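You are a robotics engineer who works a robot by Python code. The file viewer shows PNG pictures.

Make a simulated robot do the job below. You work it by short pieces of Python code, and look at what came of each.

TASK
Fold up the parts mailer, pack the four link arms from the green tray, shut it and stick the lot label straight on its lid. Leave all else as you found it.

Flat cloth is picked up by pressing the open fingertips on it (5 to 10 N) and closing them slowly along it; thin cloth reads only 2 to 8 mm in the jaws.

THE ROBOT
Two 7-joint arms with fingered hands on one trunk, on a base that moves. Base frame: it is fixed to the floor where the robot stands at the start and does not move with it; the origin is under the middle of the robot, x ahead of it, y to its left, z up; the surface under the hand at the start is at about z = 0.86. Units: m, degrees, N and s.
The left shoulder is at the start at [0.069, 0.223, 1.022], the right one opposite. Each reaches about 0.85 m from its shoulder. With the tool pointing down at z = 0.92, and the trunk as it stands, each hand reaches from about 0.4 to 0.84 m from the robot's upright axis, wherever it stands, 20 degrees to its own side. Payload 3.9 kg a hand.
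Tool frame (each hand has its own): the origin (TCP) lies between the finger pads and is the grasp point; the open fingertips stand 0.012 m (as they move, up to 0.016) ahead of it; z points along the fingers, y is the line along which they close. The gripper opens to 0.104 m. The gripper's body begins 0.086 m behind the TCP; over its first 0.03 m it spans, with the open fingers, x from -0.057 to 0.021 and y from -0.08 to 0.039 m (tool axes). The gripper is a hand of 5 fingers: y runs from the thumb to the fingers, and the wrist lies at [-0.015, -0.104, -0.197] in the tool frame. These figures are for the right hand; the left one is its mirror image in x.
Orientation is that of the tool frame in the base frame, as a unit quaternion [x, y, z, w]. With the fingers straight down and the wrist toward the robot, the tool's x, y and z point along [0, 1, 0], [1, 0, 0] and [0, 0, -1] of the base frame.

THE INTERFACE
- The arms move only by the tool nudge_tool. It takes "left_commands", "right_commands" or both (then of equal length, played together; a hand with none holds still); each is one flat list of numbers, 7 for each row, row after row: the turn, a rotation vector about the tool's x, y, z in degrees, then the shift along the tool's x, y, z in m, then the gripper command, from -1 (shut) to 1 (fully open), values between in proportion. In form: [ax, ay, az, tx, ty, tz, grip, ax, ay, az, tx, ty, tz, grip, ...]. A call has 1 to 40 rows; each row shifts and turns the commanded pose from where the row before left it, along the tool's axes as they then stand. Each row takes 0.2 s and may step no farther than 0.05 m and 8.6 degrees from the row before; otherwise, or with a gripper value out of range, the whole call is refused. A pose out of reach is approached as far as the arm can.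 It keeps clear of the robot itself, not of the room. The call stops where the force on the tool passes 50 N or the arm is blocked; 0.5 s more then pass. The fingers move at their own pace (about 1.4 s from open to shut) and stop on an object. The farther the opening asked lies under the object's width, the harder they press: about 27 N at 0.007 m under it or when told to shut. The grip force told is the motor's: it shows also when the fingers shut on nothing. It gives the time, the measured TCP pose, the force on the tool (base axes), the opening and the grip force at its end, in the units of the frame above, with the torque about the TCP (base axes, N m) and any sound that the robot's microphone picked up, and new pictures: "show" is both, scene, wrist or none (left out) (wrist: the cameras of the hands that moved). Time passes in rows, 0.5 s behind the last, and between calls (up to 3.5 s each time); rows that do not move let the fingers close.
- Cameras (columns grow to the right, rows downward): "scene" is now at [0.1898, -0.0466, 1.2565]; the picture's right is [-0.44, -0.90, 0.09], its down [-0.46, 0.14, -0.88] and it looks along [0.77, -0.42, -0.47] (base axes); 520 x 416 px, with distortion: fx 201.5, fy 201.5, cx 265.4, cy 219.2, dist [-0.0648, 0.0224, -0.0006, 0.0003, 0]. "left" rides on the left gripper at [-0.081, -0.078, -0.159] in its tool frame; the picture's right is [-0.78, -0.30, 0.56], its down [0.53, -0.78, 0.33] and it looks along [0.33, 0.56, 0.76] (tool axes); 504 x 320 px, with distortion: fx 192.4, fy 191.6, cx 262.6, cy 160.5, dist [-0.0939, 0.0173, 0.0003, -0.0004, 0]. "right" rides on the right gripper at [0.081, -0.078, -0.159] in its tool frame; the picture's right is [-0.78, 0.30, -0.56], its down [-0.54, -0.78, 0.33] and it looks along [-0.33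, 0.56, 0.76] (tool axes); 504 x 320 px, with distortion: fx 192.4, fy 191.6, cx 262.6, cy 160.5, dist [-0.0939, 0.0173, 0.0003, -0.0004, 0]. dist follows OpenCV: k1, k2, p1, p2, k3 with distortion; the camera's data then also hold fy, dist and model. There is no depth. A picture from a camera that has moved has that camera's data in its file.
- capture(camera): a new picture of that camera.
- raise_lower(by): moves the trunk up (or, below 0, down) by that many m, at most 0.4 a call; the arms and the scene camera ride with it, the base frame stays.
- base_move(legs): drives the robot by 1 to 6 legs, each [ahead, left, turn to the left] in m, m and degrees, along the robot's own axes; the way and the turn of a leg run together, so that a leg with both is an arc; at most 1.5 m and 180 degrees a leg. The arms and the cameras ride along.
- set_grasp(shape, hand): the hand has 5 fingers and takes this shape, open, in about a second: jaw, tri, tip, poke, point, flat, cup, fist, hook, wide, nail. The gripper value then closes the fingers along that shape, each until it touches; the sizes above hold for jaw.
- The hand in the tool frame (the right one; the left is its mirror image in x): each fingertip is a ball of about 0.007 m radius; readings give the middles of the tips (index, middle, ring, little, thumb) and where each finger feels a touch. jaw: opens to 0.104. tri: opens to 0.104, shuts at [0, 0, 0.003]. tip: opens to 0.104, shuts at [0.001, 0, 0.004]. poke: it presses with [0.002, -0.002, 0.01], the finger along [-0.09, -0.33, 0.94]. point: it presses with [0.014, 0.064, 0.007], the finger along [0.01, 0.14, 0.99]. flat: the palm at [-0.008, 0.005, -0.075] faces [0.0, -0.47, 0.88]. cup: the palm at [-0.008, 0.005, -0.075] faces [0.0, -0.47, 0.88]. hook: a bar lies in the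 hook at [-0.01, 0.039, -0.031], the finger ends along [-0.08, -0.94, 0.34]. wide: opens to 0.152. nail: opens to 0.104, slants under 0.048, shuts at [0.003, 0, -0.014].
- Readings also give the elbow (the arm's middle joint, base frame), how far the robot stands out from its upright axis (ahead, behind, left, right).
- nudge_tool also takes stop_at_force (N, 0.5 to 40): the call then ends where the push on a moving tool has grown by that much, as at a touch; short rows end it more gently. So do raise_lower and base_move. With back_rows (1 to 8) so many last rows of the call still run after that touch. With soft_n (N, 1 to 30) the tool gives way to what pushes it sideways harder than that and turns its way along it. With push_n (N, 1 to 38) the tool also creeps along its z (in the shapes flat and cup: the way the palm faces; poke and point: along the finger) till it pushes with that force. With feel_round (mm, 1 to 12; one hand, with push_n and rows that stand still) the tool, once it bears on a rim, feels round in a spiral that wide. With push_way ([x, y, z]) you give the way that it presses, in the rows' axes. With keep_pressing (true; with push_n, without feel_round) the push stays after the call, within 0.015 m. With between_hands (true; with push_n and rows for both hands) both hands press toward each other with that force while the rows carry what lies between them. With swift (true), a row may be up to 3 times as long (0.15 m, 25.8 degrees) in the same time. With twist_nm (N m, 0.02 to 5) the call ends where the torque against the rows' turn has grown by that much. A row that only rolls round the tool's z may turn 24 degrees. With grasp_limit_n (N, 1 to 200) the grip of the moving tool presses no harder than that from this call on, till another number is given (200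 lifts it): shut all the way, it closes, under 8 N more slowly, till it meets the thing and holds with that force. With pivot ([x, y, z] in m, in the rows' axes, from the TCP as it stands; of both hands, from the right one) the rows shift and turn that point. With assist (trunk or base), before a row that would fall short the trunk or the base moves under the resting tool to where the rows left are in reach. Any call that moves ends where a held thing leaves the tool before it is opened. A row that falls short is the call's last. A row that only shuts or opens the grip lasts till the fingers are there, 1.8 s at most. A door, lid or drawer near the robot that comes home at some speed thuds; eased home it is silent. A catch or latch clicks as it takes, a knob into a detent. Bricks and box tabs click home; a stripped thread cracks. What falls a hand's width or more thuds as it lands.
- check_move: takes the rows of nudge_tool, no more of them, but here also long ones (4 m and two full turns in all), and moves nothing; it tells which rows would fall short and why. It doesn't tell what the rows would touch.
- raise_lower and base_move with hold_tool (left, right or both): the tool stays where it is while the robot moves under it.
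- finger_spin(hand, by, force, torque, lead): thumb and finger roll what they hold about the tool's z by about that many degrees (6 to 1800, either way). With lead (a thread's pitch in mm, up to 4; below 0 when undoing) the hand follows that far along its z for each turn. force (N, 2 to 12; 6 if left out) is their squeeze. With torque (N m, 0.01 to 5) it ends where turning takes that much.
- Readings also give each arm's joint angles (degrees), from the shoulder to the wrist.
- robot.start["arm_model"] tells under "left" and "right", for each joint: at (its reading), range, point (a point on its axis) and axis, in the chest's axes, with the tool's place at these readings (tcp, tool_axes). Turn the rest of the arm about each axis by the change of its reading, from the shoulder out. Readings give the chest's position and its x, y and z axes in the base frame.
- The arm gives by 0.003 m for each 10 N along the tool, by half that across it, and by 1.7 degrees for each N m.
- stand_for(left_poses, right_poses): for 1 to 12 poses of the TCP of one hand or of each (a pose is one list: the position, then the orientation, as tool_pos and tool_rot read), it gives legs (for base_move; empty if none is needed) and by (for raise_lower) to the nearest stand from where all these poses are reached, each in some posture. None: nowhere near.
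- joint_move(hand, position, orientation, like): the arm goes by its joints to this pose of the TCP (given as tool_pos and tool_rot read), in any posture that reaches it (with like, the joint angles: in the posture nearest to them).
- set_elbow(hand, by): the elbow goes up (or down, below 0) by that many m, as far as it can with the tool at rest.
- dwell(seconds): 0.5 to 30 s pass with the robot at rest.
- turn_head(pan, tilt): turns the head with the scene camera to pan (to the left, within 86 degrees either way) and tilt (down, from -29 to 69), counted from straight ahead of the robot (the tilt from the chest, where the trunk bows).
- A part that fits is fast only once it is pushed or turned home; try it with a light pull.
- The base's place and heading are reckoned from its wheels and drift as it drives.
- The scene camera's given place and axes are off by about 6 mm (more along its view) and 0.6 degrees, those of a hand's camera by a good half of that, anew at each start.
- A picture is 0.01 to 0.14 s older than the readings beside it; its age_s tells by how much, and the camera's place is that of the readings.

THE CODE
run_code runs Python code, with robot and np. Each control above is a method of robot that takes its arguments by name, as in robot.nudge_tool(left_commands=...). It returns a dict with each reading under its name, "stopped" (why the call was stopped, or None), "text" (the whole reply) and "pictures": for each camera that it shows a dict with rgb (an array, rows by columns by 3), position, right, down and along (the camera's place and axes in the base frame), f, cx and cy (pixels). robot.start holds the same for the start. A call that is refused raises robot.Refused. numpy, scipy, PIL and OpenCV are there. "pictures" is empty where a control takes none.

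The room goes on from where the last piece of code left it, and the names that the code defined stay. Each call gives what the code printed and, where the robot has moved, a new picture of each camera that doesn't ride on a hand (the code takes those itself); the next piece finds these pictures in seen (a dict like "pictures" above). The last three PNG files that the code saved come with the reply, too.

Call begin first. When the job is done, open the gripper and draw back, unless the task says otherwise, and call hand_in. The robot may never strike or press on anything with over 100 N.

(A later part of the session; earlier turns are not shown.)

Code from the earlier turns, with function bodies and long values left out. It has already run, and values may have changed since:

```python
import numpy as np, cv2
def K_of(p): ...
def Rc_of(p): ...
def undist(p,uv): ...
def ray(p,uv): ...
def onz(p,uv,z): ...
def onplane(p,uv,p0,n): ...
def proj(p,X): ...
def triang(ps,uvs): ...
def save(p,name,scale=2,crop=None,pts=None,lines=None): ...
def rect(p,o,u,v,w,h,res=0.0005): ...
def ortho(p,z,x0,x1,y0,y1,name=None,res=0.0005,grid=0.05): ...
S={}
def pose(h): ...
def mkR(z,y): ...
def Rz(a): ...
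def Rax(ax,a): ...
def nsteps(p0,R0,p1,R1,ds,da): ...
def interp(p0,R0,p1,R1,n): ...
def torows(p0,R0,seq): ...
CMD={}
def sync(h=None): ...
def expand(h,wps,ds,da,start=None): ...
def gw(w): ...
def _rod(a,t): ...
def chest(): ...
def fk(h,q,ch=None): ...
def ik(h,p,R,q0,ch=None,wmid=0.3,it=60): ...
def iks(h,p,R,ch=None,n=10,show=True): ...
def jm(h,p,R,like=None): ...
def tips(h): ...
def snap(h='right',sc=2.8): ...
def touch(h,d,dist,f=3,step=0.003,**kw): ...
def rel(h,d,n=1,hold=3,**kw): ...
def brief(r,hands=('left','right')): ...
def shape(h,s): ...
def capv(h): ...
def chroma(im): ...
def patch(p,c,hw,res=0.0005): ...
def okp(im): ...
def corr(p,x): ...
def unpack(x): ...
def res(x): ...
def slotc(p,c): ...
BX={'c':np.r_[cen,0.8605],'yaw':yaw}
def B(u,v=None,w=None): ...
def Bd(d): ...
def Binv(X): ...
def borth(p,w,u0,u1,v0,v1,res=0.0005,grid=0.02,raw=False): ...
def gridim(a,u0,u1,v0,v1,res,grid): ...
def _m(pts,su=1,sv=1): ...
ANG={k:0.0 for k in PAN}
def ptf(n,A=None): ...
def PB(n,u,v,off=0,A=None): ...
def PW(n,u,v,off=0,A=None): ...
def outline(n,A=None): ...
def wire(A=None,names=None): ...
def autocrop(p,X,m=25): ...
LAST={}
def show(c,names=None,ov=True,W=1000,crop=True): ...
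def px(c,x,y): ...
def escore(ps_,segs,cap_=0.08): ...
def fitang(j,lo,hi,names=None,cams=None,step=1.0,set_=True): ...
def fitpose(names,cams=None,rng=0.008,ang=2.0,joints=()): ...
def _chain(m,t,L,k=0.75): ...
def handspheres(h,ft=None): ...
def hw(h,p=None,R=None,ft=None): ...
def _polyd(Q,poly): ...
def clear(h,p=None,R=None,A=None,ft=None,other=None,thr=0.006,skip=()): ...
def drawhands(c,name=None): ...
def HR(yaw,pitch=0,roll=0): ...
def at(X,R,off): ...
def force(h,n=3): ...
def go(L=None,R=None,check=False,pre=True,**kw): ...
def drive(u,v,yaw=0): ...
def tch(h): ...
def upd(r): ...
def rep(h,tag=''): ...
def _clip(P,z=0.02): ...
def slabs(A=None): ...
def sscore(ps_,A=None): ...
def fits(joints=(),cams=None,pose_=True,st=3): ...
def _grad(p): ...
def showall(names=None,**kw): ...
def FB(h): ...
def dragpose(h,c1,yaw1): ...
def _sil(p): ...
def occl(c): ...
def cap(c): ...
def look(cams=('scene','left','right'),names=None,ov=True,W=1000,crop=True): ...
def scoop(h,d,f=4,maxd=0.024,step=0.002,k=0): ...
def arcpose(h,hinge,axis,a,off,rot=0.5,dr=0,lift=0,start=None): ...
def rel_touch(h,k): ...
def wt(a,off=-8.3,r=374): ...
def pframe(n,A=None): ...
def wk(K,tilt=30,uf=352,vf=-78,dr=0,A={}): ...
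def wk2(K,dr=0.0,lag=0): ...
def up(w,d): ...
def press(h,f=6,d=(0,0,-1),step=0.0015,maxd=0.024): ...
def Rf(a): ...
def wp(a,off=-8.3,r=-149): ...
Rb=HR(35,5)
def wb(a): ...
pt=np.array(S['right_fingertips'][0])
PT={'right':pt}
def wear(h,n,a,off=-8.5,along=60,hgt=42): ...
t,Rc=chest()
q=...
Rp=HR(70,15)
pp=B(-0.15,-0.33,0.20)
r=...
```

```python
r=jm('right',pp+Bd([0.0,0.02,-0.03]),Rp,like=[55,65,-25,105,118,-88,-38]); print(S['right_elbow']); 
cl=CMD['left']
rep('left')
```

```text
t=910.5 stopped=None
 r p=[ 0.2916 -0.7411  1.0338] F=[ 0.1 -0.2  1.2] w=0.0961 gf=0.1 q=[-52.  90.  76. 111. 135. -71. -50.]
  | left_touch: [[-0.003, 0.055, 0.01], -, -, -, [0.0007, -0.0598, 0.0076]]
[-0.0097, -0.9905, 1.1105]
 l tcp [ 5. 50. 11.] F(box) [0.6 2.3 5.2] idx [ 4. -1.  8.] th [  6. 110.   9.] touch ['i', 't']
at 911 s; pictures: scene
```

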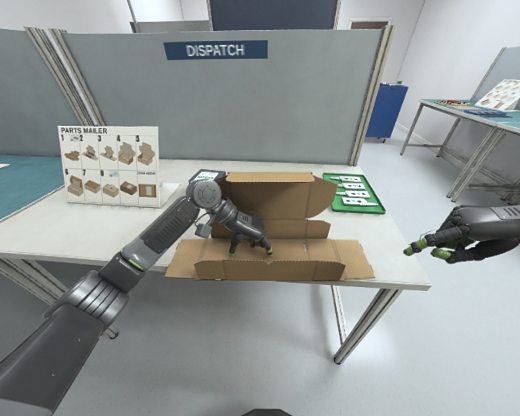

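```python
def jm(h,p,R,like=None):
    kw={} if like is None else {'like':[float(x) for x in like]}
    r=upd(robot.joint_move(hand=h,position=[float(x) for x in p],orientation=[float(x) for x in R.as_quat()],**kw)); sync(h); brief(r,[h]); return r
Rp=HR(50,10); pp=B(-0.05,-0.36,0.17)
o=iks('right',pp,Rp)
q,e,mg,pts=ik('right',pp,Rp,[70,50,-45,85,110,-90,-50]); print(q,e,mg)
r=jm('right',pp,Rp,like=q); print(S['right_elbow']); rep('left')
```

```text
right [ 64.  73. -30.  95. 108. -79. -31.] margin 36 elbow [ 0.06 -0.97  1.06]
right [-29. 104.  43.  95. 132. -59. -43.] margin 32 elbow [ 0.03 -0.97  1.17]
right [ -9. 120.   6.  95. -19.  48. 117.] margin 27 elbow [ 0.03 -0.94  1.26]
right [ 85.  78. -58.  95. -65.  71. 146.] margin 26 elbow [ 0.05 -0.98  1.1 ]
[ 66.8056  74.3432 -34.832   95.1723 109.4149 -77.2156 -31.1152] 3.3407742345102696e-16 37.784412397703846
t=917.3 stopped=None
 r p=[ 0.3925 -0.7851  1.0303] F=[-0.1 -0.6 -0.5] w=0.0961 gf=0.1 q=[ 65.  73. -32.  96. 108. -78. -30.]
  | left_touch: [[-0.0036, 0.0554, 0.0101], -, -, -, [-0.0041, -0.0619, 0.0072]]
[0.065, -0.9731, 1.0637]
 l tcp [ 6. 50. 12.] F(box) [-1.1  2.5 15.1] idx [6. 0. 9.] th [  7. 107.  10.] touch ['i', 't']
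at 918 s; pictures: scene
```

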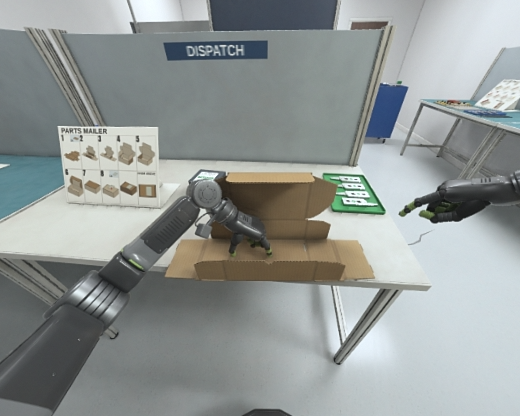

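```python
r=go(L=[(CMD['left'][0]+[0,0,0.025],None),(B(-0.02,0.12,0.08),None),(B(-0.08,0.20,0.15),HR(-75))],ds=0.012,quiet=True); sync()
drive(-0.45,0)
r=go(L=(B(-0.02,0.19,0.12),HR(-80)),R=(B(-0.10,-0.27,0.13),HR(55,15)),quiet=True,free=True)
look(); fits(('K','lid','F')); showall()
def holdbase(h,u=0.0,v=0.05,f=13):
    s=1 if h=='left' else -1; Lh=(B(u,s*v,0.012),HR(-s*90)); k=h[0].upper()
    w=[(B(u-0.01,s*(v+0.06),0.08),HR(-s*90)),(Lh[0]+[0,0,0.015],Lh[1])]
    for x in w: print(clear(h,*x,thr=0.008))
    go(**{k:w},ds=0.015,quiet=True,free=True)
    go(**{k:[(Lh[0]+[0,0,-0.002],Lh[1])]},ds=0.004,quiet=True,hold=2)
    press(h,f); rep(h)
holdbase('left',-0.005,0.05)
```

```text
l err [-0.0009 -0.0011 -0.0047] 0.8deg
 drove None [-0.031, -0.442, 2.7] [-0.4557  0.0052 -0.0005]
 r err [-0.004   0.0019  0.0021] 0.1deg
 sfit [ 0.4236 -0.4232  0.8605] 2.69 moved (array([-0.7, -0. ]), np.float64(-0.34)) {'K': 88.3, 'lid': 3.3, 'F': 89.4}
{}
{}
 press left went 0.0075 F [ 0.62 -1.74 13.95] p(box) [-0.0055  0.0489  0.0109] [[-0.0026, 0.0576, 0.0092], None, None, None, [-0.0032, -0.062, 0.0071]]
 l tcp [-5. 49. 11.] F(box) [ 0.5 -1.8 14. ] idx [-5. -4.  8.] th [ -5. 106.  10.] touch ['i', 't']
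at 940 s; pictures: scene, scene.png, left.png, right.png
```

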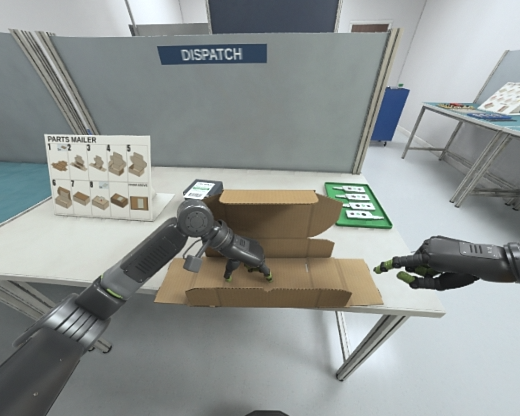

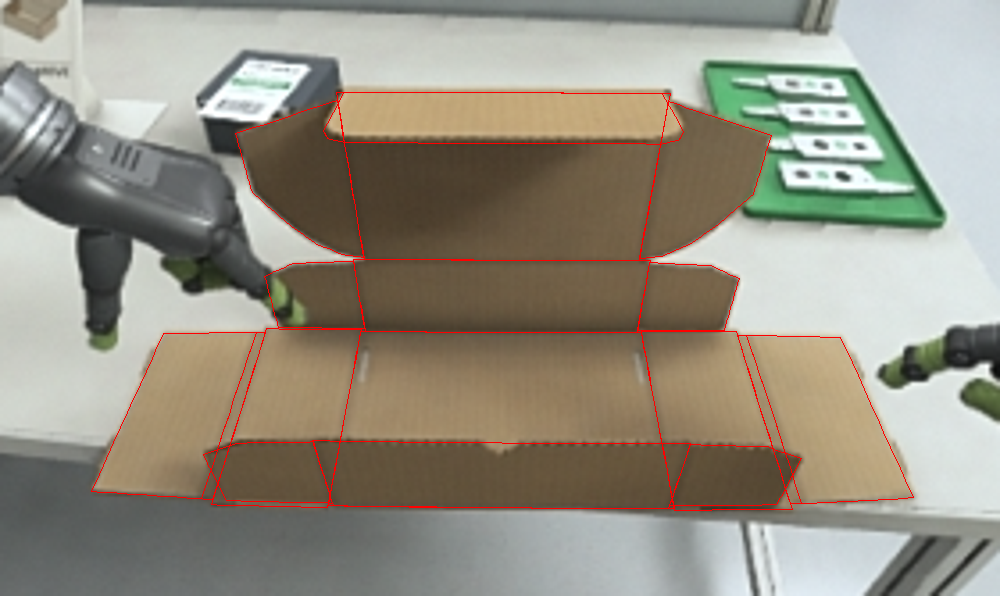

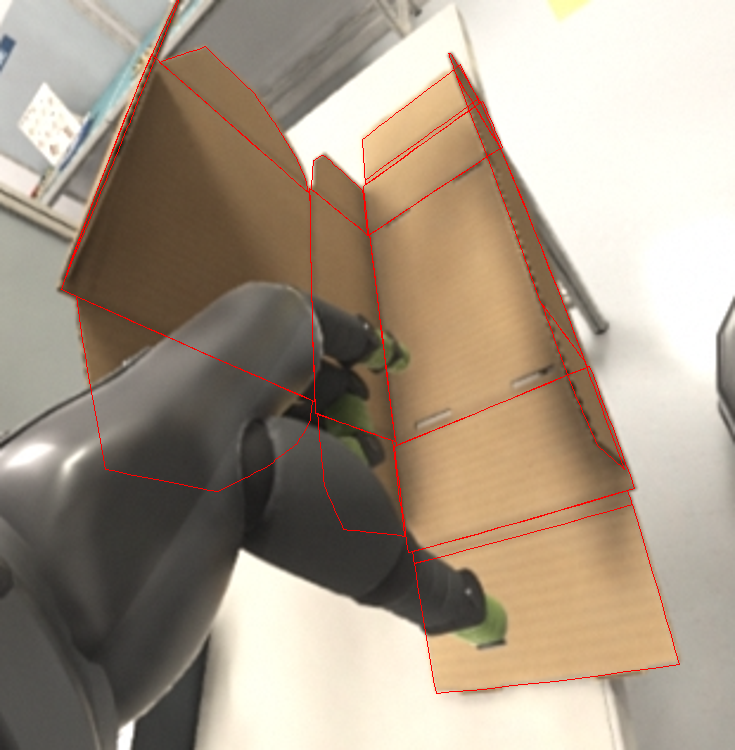

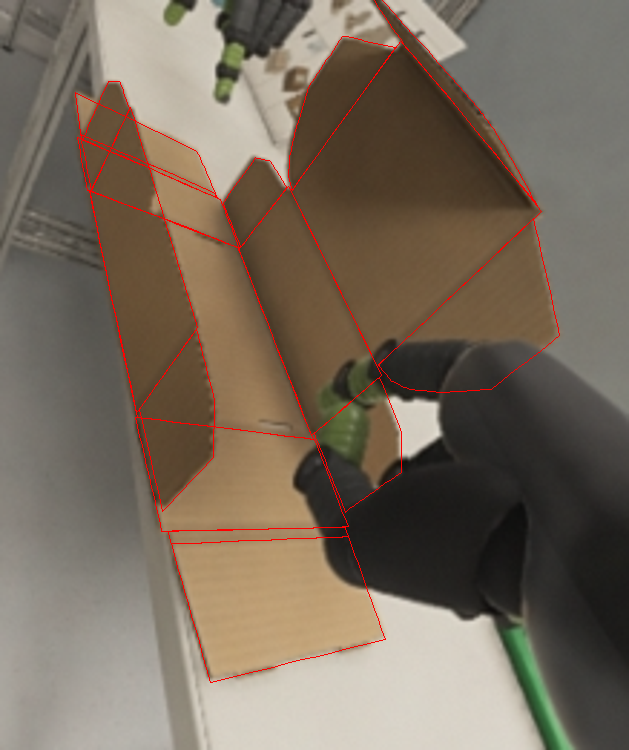

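```python
def foldear(h,n,amax,a0=-12):
    k=h[0].upper(); s=1 if n[1]=='L' else -1
    w0=wear(h,n,a0); out=Bd([0,s*0.045,0])
    pre=[(w0[0]+out+[0,0,0.02],w0[1]),w0]
    for x in pre: print(clear(h,*x,thr=0.006))
    go(**{k:pre},ds=0.015,quiet=True,free=True)
    seq=list(np.arange(0,amax,8))+[amax]
    go(**{k:[wear(h,n,a) for a in seq[:7]]},ds=0.005,da=3,hold=3,quiet=True); rep(h,str(seq[6]))
    go(**{k:[wear(h,n,a) for a in seq[7:]]},ds=0.005,da=3,hold=3,quiet=True); rep(h,str(amax))
    look(); fitang(n,amax-20,amax+12); 
    go(**{k:[wear(h,n,a) for a in (amax-10,95,85,72)]},ds=0.006,da=4,hold=2,quiet=True)
    w=CMD[h]; go(**{k:(w[0]+Bd([-0.02,s*0.04,0.05]),w[1])},ds=0.015,quiet=True,free=True)
    look(); fitang(n,65,105,step=0.5); showall()
foldear('right','KR',116)
```

```text
{}
{}
 r err [ 0.0017 -0.0028  0.0033] 1.1deg
48 r tcp [  51. -225.   24.] F(box) [ 7.  -6.3  2.1] idx [  41. -166.   45.] th [  35. -204.   61.] touch ['i']
 r err [ 0.0009 -0.0041  0.0029] 0.8deg
116 r tcp [  12. -162.   24.] F(box) [  2.4 -14.4   4.2] idx [  18. -100.   49.] th [   3. -137.   61.] touch ['i']
 fit KR [(128.0, -0.19), (116.0, -0.2), (103.0, -0.24)]
 fit KR [(79.5, -0.1), (66.5, -0.16), (104.5, -0.35)]
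at 968 s; pictures: scene, scene.png, left.png, right.png
```

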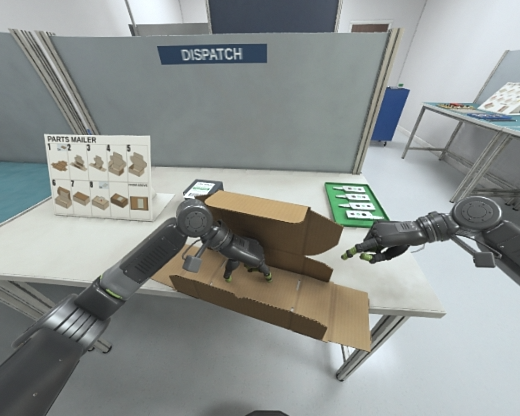

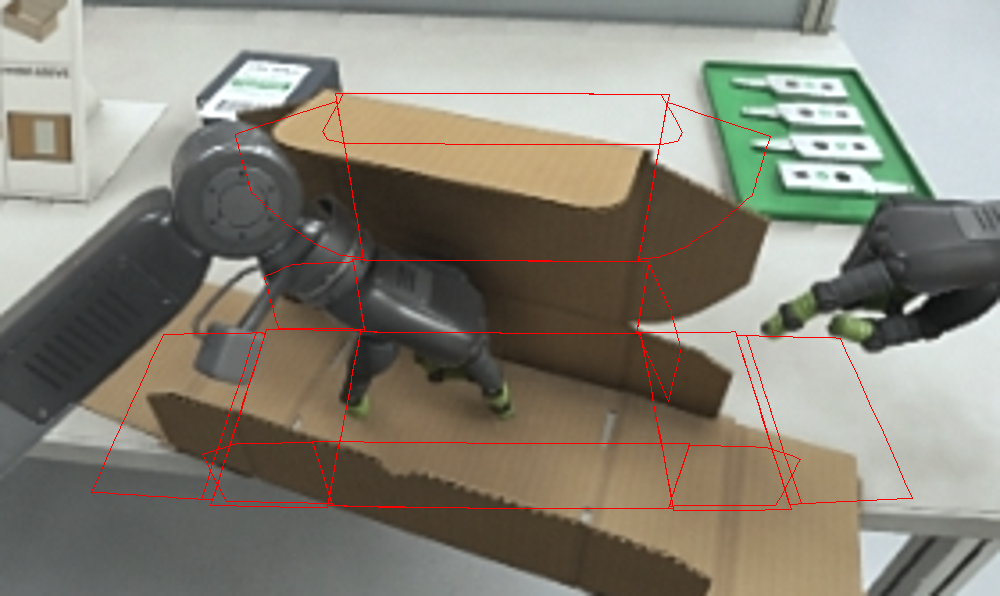

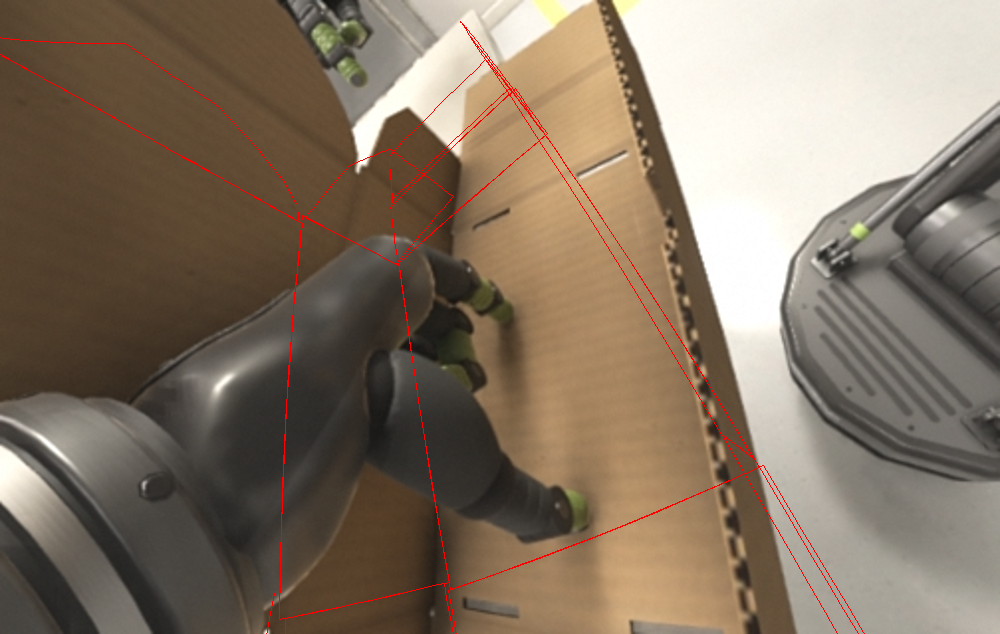

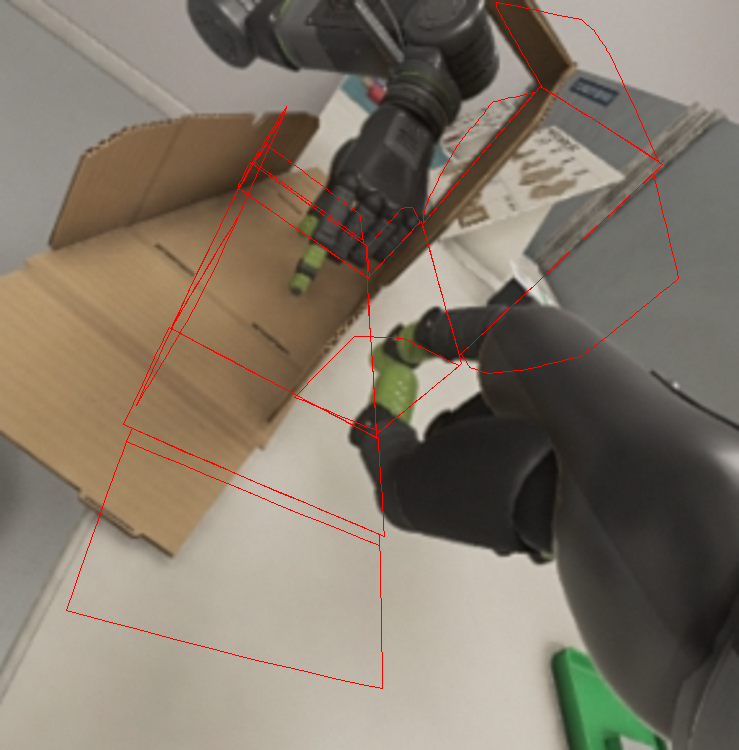

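```python
ANG['KR']=5
BX['yaw']=-18; BX['c']=B(-0.0,0,0)+np.array([-0.015,0.0,0]); fits(('K','lid','KR','F'),st=8); fits(('K','lid','KR','F','SR'),st=3); rep('left')
showall()
p=LAST['right']; cr=autocrop(p,np.vstack([outline('KR'),outline('SR')]),15); save(p,'a.png',7,cr)
p=LAST['left']; cr=autocrop(p,np.vstack([outline('KR'),outline('SR')]),15); save(p,'b.png',8,cr)
```

```text
sfit [ 0.4031 -0.385   0.8605] -15.38 moved (array([-17.1,  34.6]), np.float64(2.62)) {'K': 94.0, 'lid': -2.7, 'KR': 5.3, 'F': 89.4}
 sfit [ 0.4031 -0.385   0.8605] -15.4 moved (array([-0., -0.]), np.float64(-0.02)) {'K': 93.8, 'lid': -2.4, 'KR': 5.4, 'F': 89.4, 'SR': 0.8}
 l tcp [10. 13. 11.] F(box) [ 0.8  1.  15.6] idx [ 25. -35.   6.] th [-9. 67.  8.] touch ['i', 't']
at 968 s; pictures: right.png, a.png, b.png
```

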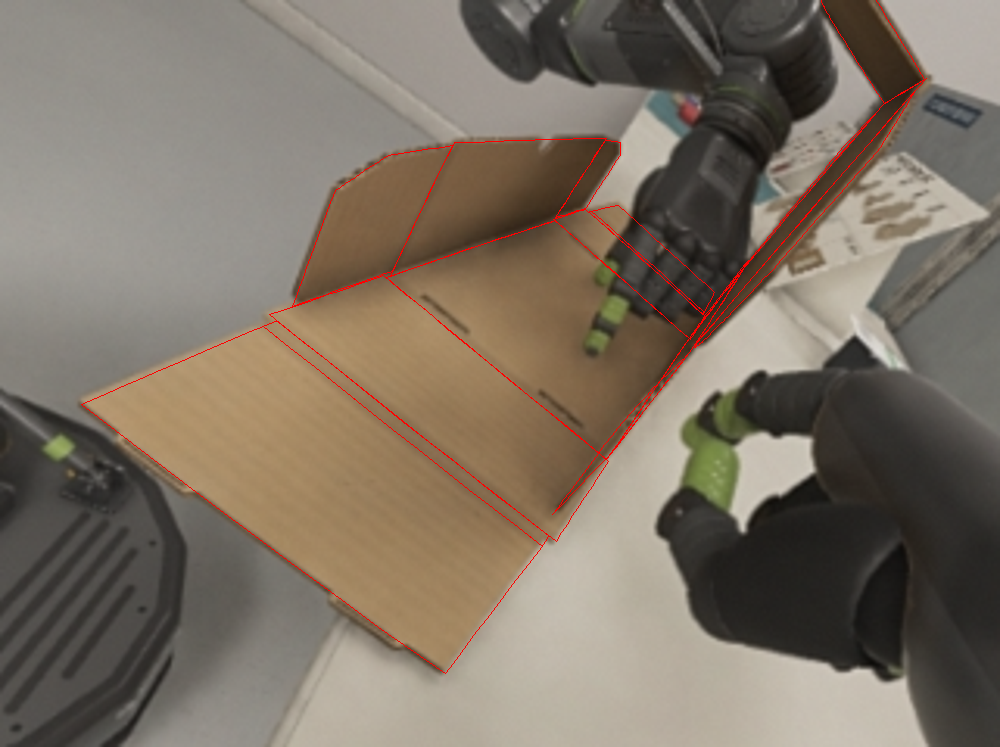

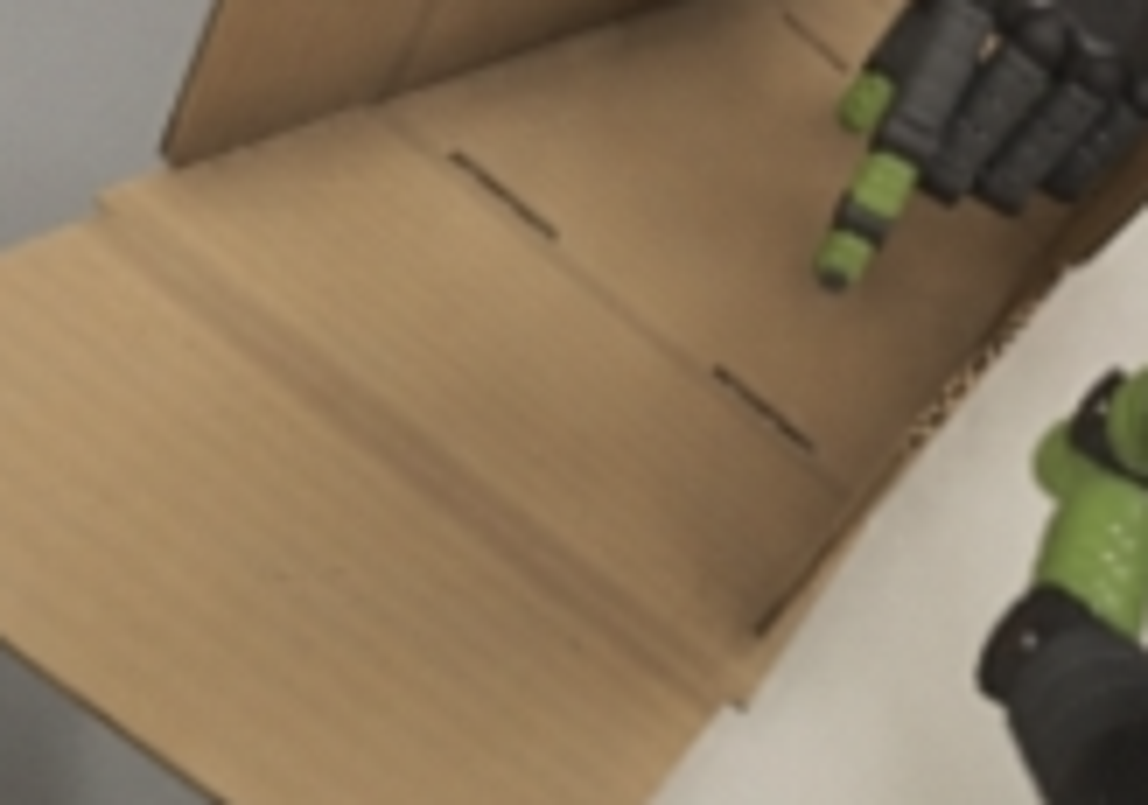

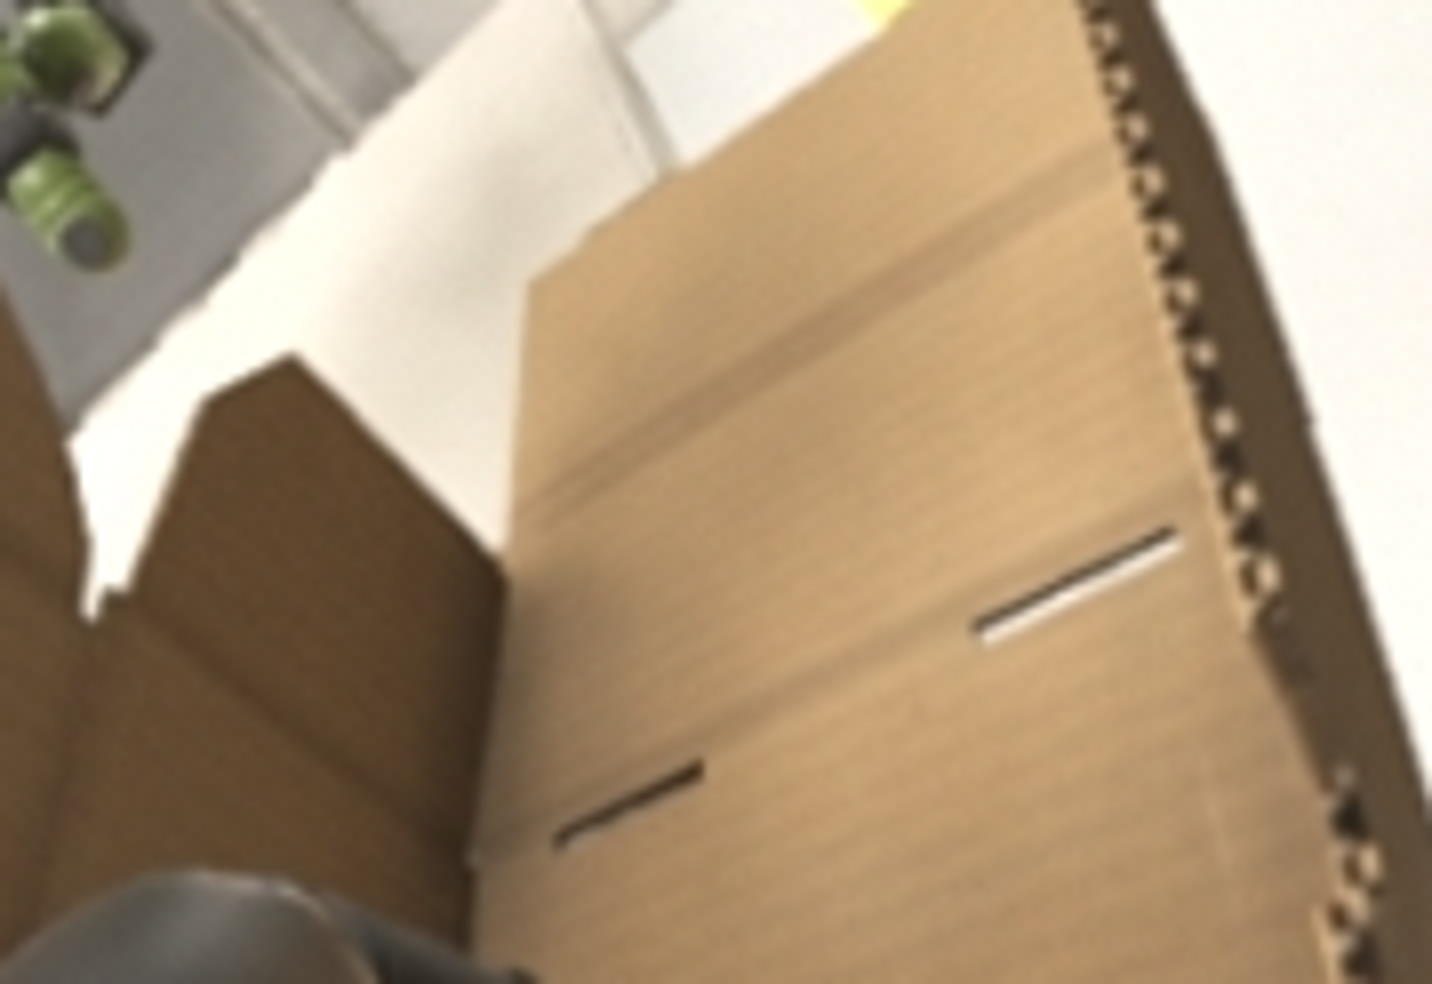

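```python
r=go(R=(B(-0.09,-0.17,0.16),HR(40,5)),quiet=True,free=True)
shape('right','tri'); r=go(R=(None,None,gw(0.04)),quiet=True)
Rg=HR(0,0); pg=PW('F',-138,-0.055*1000)
for x in (pg+[0,0,0.06],pg): print(clear('right',x,Rg,thr=0.012)); iks('right',x,Rg,n=0)
go(R=[(pg+[0,0,0.06],Rg),(pg,Rg)],check=True)
```

```text
Traceback (most recent call last):
  File "code79", line 2, in <module>
    r=go(R=(B(-0.09,-0.17,0.16),HR(40,5)),quiet=True,free=True)
  File "code22", line 15, in go
    if 'fall short' in c['text']: raise RuntimeError(' / '.join(l for l in c['text'].split('\n') if 'fingertips' not in l))
                                  ^^^^^^^^^^^^^^^^^^^^^^^^^^^^^^^^^^^^^^^^^^^^^^^^^^^^^^^^^^^^^^^^^^^^^^^^^^^^^^^^^^^^^^^^^
RuntimeError: right hand would fall short: row 7, 8, 9 (row 7: joint 4 at its end (1 is at the shoulder); short by 0.028 m and 7.0 degrees; the last pose is in reach with the trunk moved by -0.1 m; with assist the robot looks for a place from which the rows are in reach)
at 970 s; pictures: scene
```

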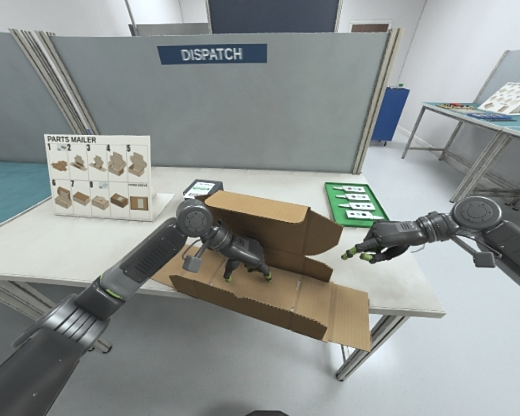

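```python
cl=CMD['left']
r=upd(robot.base_move(legs=[[-0.12,0,0]],hold_tool='left')); brief(r); sync('right'); print(S['robot x, y, heading'],cl[0]-pose('left')[0])
r=go(R=(B(-0.08,-0.19,0.15),HR(40,5)),quiet=True,free=True)
shape('right','tri'); r=go(R=(None,None,gw(0.04)),quiet=True)
look(); fits(('K','lid','F')); rep('left')
Rg=HR(0,-5); pg=PW('F',-138,-55)
for x in (pg+[0,0,0.05],pg): print(clear('right',x,Rg,thr=0.012)); iks('right',x,Rg,n=0)
go(R=[(pg+[0,0,0.05],Rg),(pg,Rg)],check=True); showall()
```

```text
t=975.1 stopped=None
 l p=[ 0.4209 -0.3768  0.8726] F=[-2.4  1.3 14.4] w=0.0854 gf=0.0 q=[ 70.  17. -48.  66.  83. -85. -53.]
 r p=[ 0.3253 -0.6739  0.932 ] F=[-0.5  0.1  0.3] w=0.0000 gf=0.0 q=[ 53.  61. -37.  96. 120. -74. -58.]
  | left_touch: [[-0.0041, 0.0545, 0.0093], -, -, -, [-0.0003, -0.0621, 0.0078]]
[-0.1464, -0.4507, 3.0] [-0.0046  0.0033 -0.0096]
 sfit [ 0.4058 -0.3897  0.8605] -15.3 moved (array([ 3.9, -3.8]), np.float64(0.1)) {'K': 91.1, 'lid': -0.6, 'F': 89.9}
 l tcp [12. 16. 11.] F(box) [0.  0.2 3.3] idx [ 27. -31.   8.] th [-4. 68.  9.] touch ['i', 't']
{}
right [ 118.   13. -102.  104.   79.  -88.  108.] margin 27 elbow [ 0.21 -0.71  1.23]
{'F': '9 ring2'}
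right [ 110.   13. -103.  105.   72.  -88.  111.] margin 27 elbow [ 0.22 -0.71  1.19]
CHECK: every row is in reach
at 986 s; pictures: scene, scene.png, left.png, right.png
```

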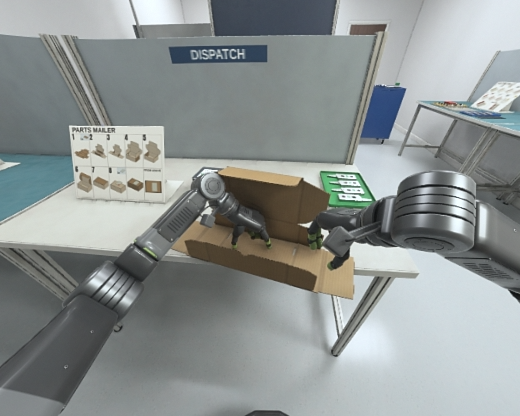

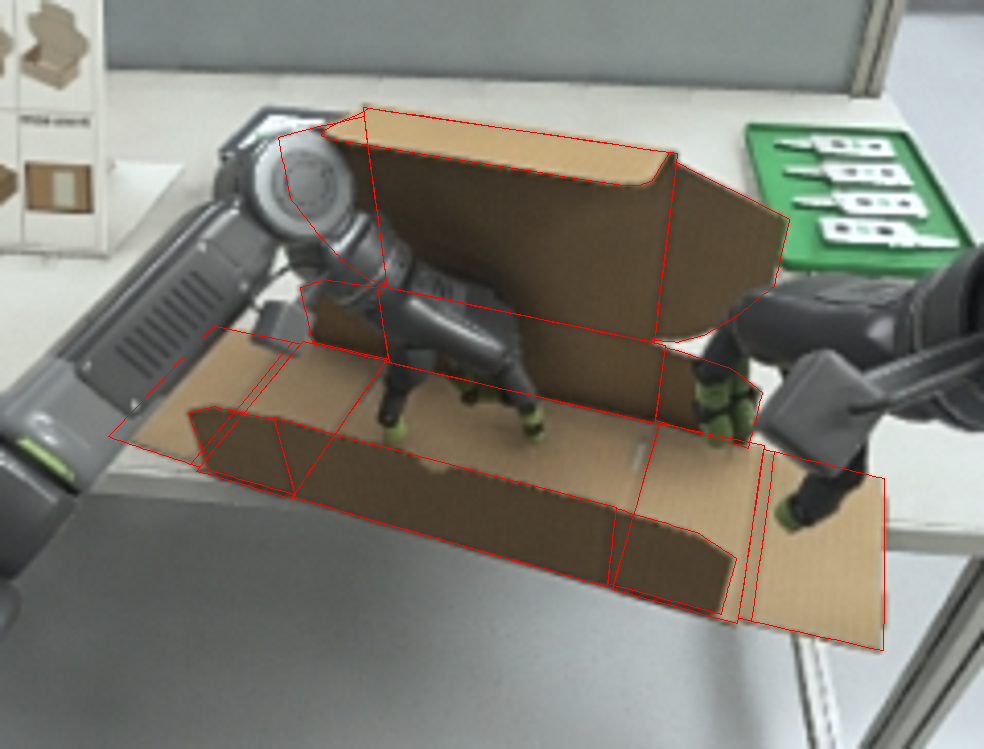

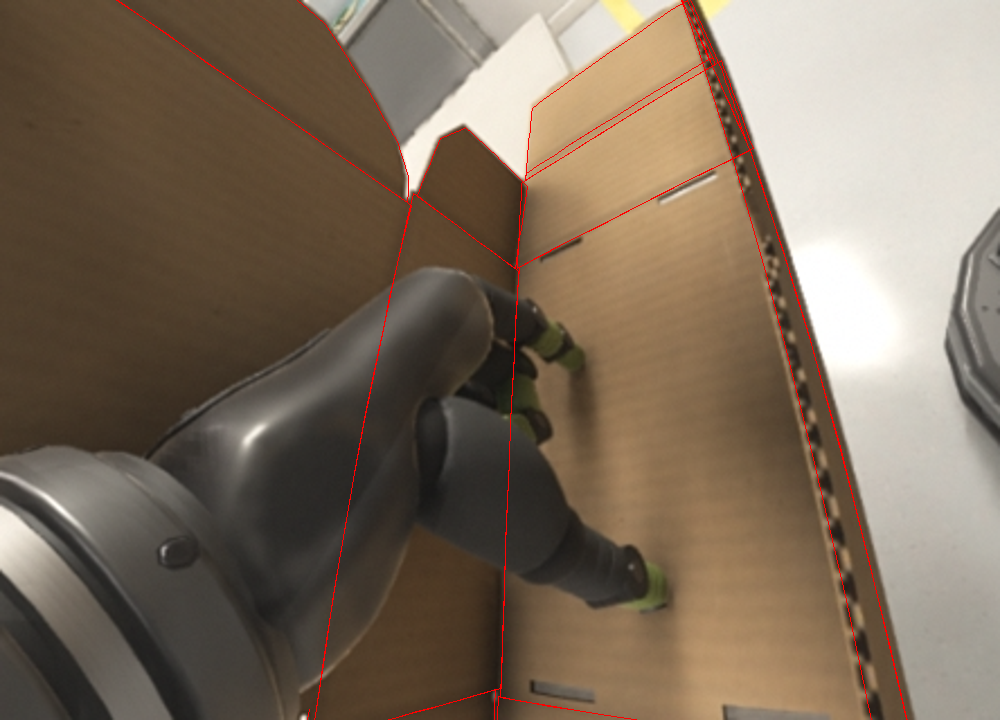

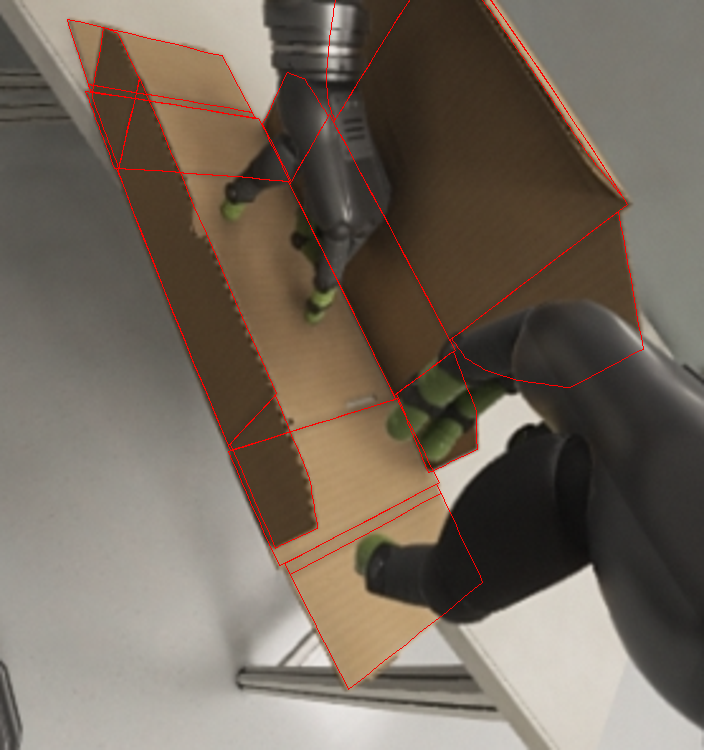

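```python
sync('left')
r=go(R=[(pg+[0,0,0.05],Rg)],ds=0.02,quiet=True,free=True)
r=go(R=[(pg,Rg)],ds=0.008,quiet=True)
r=go(R=(None,None,-1),hold=3,grasp_limit_n=15,quiet=True); rep('right')
r=go(L=[(CMD['left'][0]+Bd([-0.005,0,0.02]),None),(B(-0.01,0.12,0.08),HR(-88)),(B(-0.03,0.22,0.13),HR(-75))],ds=0.012,quiet=True,free=True)
tg=([0.420,-0.42],-1.3)
r=go(R=dragpose('right',*tg),ds=0.003,da=1,hold=3,quiet=True)
BX['c']=np.r_[tg[0],0.8605]; BX['yaw']=tg[1]; rep('right')
look(); fits(('K','lid','F'),st=5); showall()
```

```text
r tcp [-77. -55.  63.] F(box) [0.2 0.1 0.1] idx [-74. -47.  60.] th [-87. -56.  62.] touch ['i', 'm', 't']
 r tcp [-77. -55.  62.] F(box) [0.  0.4 0.5] idx [-73. -46.  57.] th [-86. -55.  60.] touch ['i', 'm', 't']
 sfit [ 0.4157 -0.4246  0.8605] -4.3 moved (array([-4.2, -4.7]), np.float64(-3.0)) {'K': 92.3, 'lid': -1.2, 'F': 103.7}
at 1010 s; pictures: scene, scene.png, left.png, right.png
```

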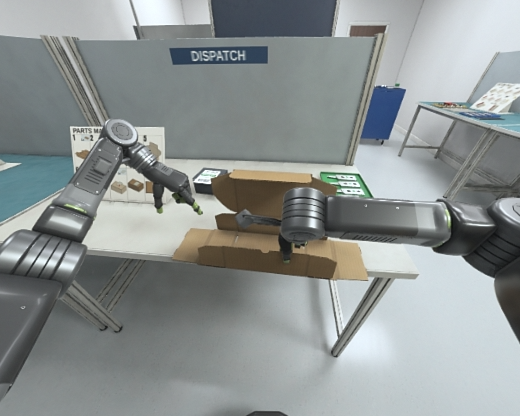

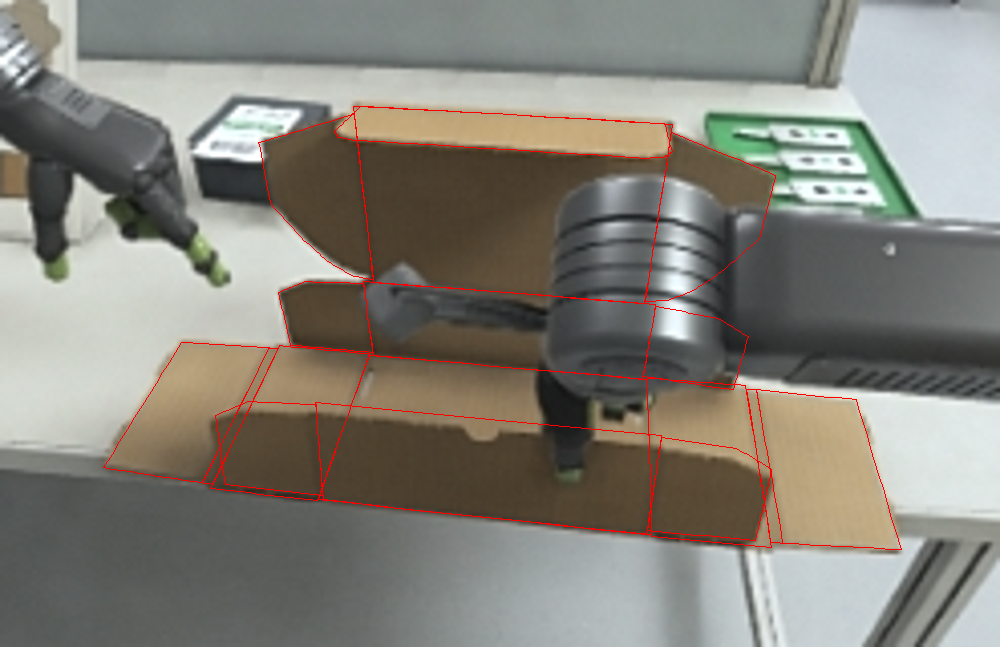

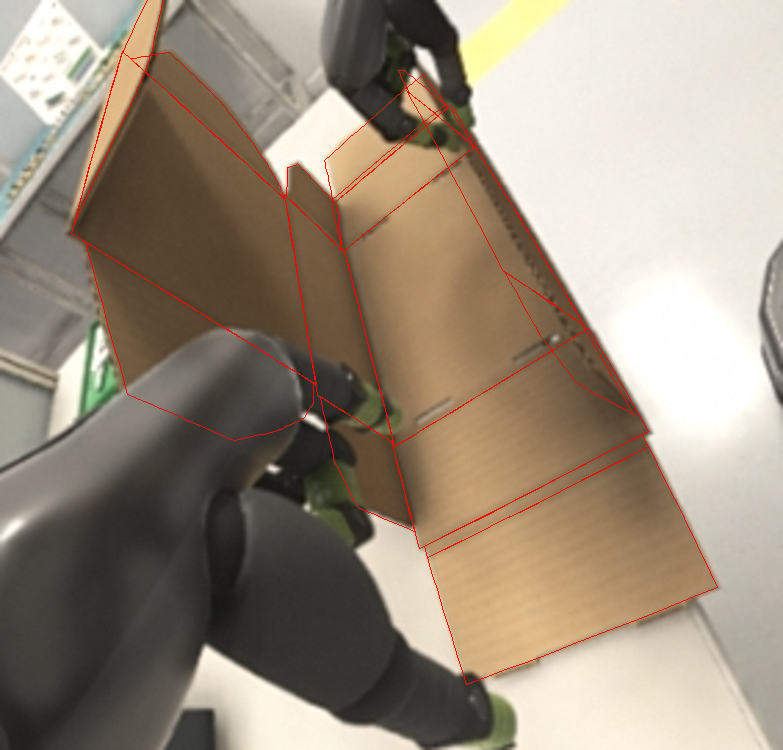

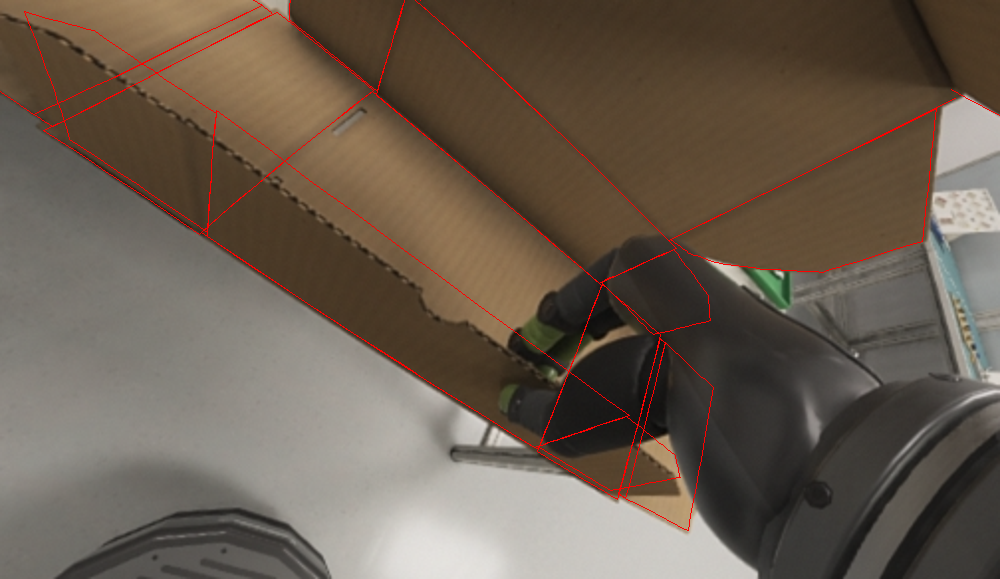

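```python
ANG['F']=91
r=go(R=dragpose('right',[0.421,-0.422],-0.5),ds=0.002,da=1,hold=3,quiet=True)
r=go(R=(None,None,gw(0.04)),hold=3,quiet=True)
BX['c']=np.r_[0.421,-0.422,0.8605]; BX['yaw']=-1.3
r=go(R=[(CMD['right'][0]+[0,0,0.05],None),(B(-0.14,-0.24,0.14),HR(45,8))],L=[(B(-0.10,0.22,0.14),HR(-65))],ds=0.015,quiet=True,free=True)
shape('right','point'); print(S['right_joint angles'])
drive(-0.455,0)
r=go(L=(B(-0.02,0.19,0.12),HR(-80)),R=(B(-0.08,-0.25,0.13),HR(60,15)),quiet=True,free=True); print(S['right_joint angles'])
look(); fits(('K','lid'),st=4); fitang('F',80,100,['F','FL','FR'],step=0.5); fits(('KR',),pose_=False); showall()
```

```text
[96.7, 79.0, -76.4, 128.8, 91.2, -57.1, 11.6]
 drove None [-0.034, -0.414, -1.8] [-0.4551 -0.0023 -0.0005]
[90.7, 89.1, -76.3, 126.0, 119.1, -50.0, -30.3]
 sfit [ 0.4212 -0.4251  0.8605] -4.61 moved (array([ 0.3, -3.1]), np.float64(-3.31)) {'K': 90.2, 'lid': 2.0}
 fit F [(95.5, 1.73), (80.5, 1.19)]
 sfit [ 0.4212 -0.4251  0.8605] -4.61 moved  {'KR': 5.0}
at 1031 s; pictures: scene, scene.png, left.png, right.png
```

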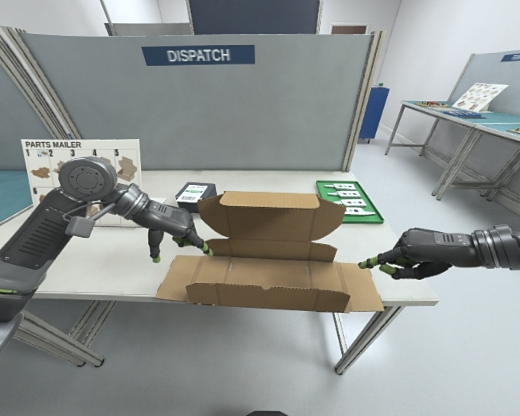

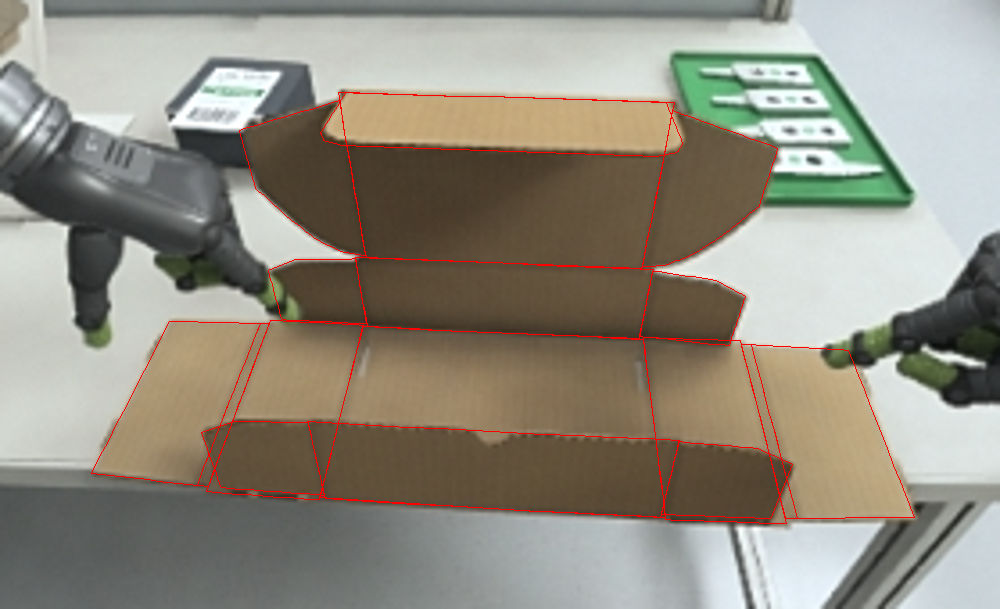

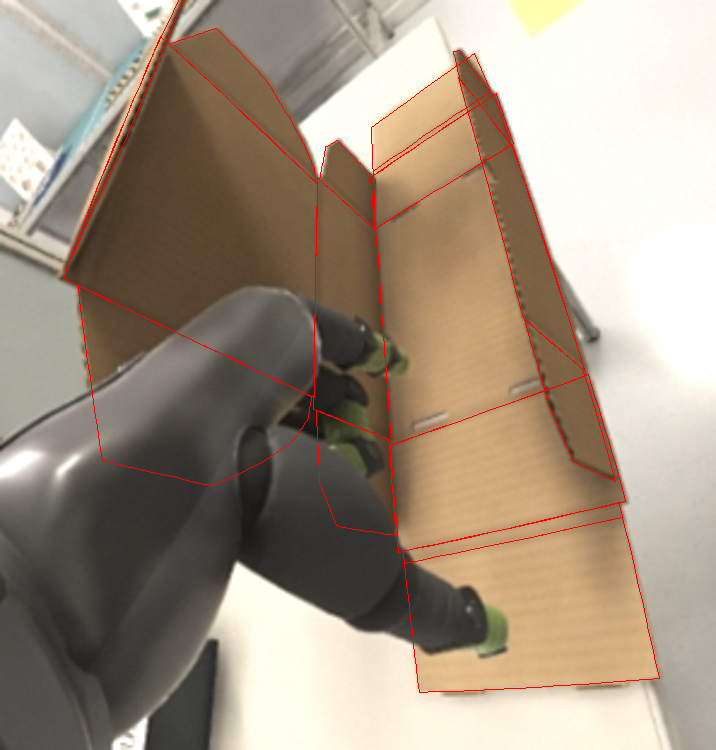

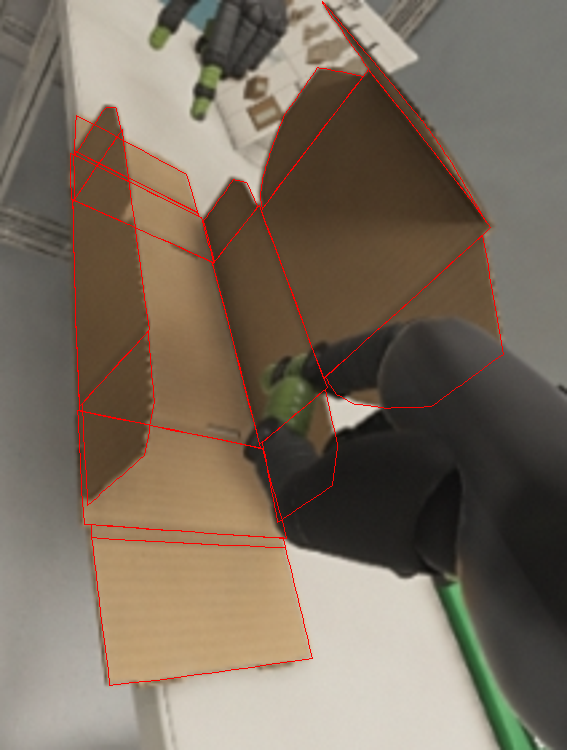

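```python
holdbase('left',-0.005,0.05)
pt=np.array(S['right_fingertips'][0]); PT['right']=pt
def nF(a,h='right'):
    s=1 if h=='left' else -1; R=HR(-s*80,0); return (at(PW('F',-148,s*85,8.3,{'F':a}),R,PT[h]),R)
def nK(a,h='right'):
    s=1 if h=='left' else -1; R=HR(-s*40,25); return (at(PW('K',148,s*95,9.5,{'K':a}),R,PT[h]),R)
print(clear('right',*nF(104),thr=0.008),clear('right',*nF(85),A={'F':85},thr=0.008),clear('right',*nK(100),thr=0.008),clear('right',*nK(84),A={'K':84},thr=0.008))
w=nF(106)
r=go(R=[(w[0]+[0,0,0.04],w[1]),w],ds=0.015,quiet=True,free=True)
r=go(R=[nF(84)],ds=0.003,hold=2,quiet=True); rep('right')
r=go(R=[nF(104),(w[0]+[0,0,0.03],w[1]),(nK(110)[0]+[0,0,0.02],nK(110)[1]),nK(102)],ds=0.01,quiet=True)
r=go(R=[nK(83)],ds=0.003,hold=2,quiet=True); rep('right')
r=go(R=[nK(105)],ds=0.005,quiet=True)
r=go(R=[(B(-0.03,-0.26,0.11),HR(70,15))],ds=0.02,quiet=True,free=True)
look(); ANG['F']=88; ANG['K']=87; fits(('K','lid')); fitang('F',80,100,['F','FL','FR'],step=0.5); showall(); print(S['right_joint angles'])
```

```text
{}
{}
 press left went 0.0060 F [ 1.65 -0.64 14.76] p(box) [-0.0046  0.0494  0.0115] [[-0.0023, 0.0555, 0.01], None, None, None, [-0.0034, -0.0609, 0.0084]]
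 l tcp [-5. 49. 11.] F(box) [ 1.7 -0.5 14.8] idx [-6. -1.  7.] th [ -4. 106.  10.] touch ['i', 't']
{'FR': '8 thumb2'} {'F': '0 index3'} {} {'K': '1 index3', 'lid': '5 index3', 'DR': '8 index3'}
 r tcp [ -73. -147.   76.] F(box) [0.2 0.1 0. ] idx [-76. -82.  75.] th [ -85. -114.  103.] touch ['i']
 r tcp [  44. -141.   50.] F(box) [-0.6 -0.  -0.4] idx [ 79. -93.  76.] th [  45. -117.   88.] touch ['i']
 sfit [ 0.4198 -0.4247  0.8605] -4.29 moved (array([-1.4,  0.3]), np.float64(0.32)) {'K': 84.7, 'lid': 0.3}
 fit F [(87.0, 1.66), (98.5, 0.41)]
[87.0, 82.5, -77.0, 115.0, 124.7, -53.3, -44.6]
at 1064 s; pictures: scene, scene.png, left.png, right.png
```

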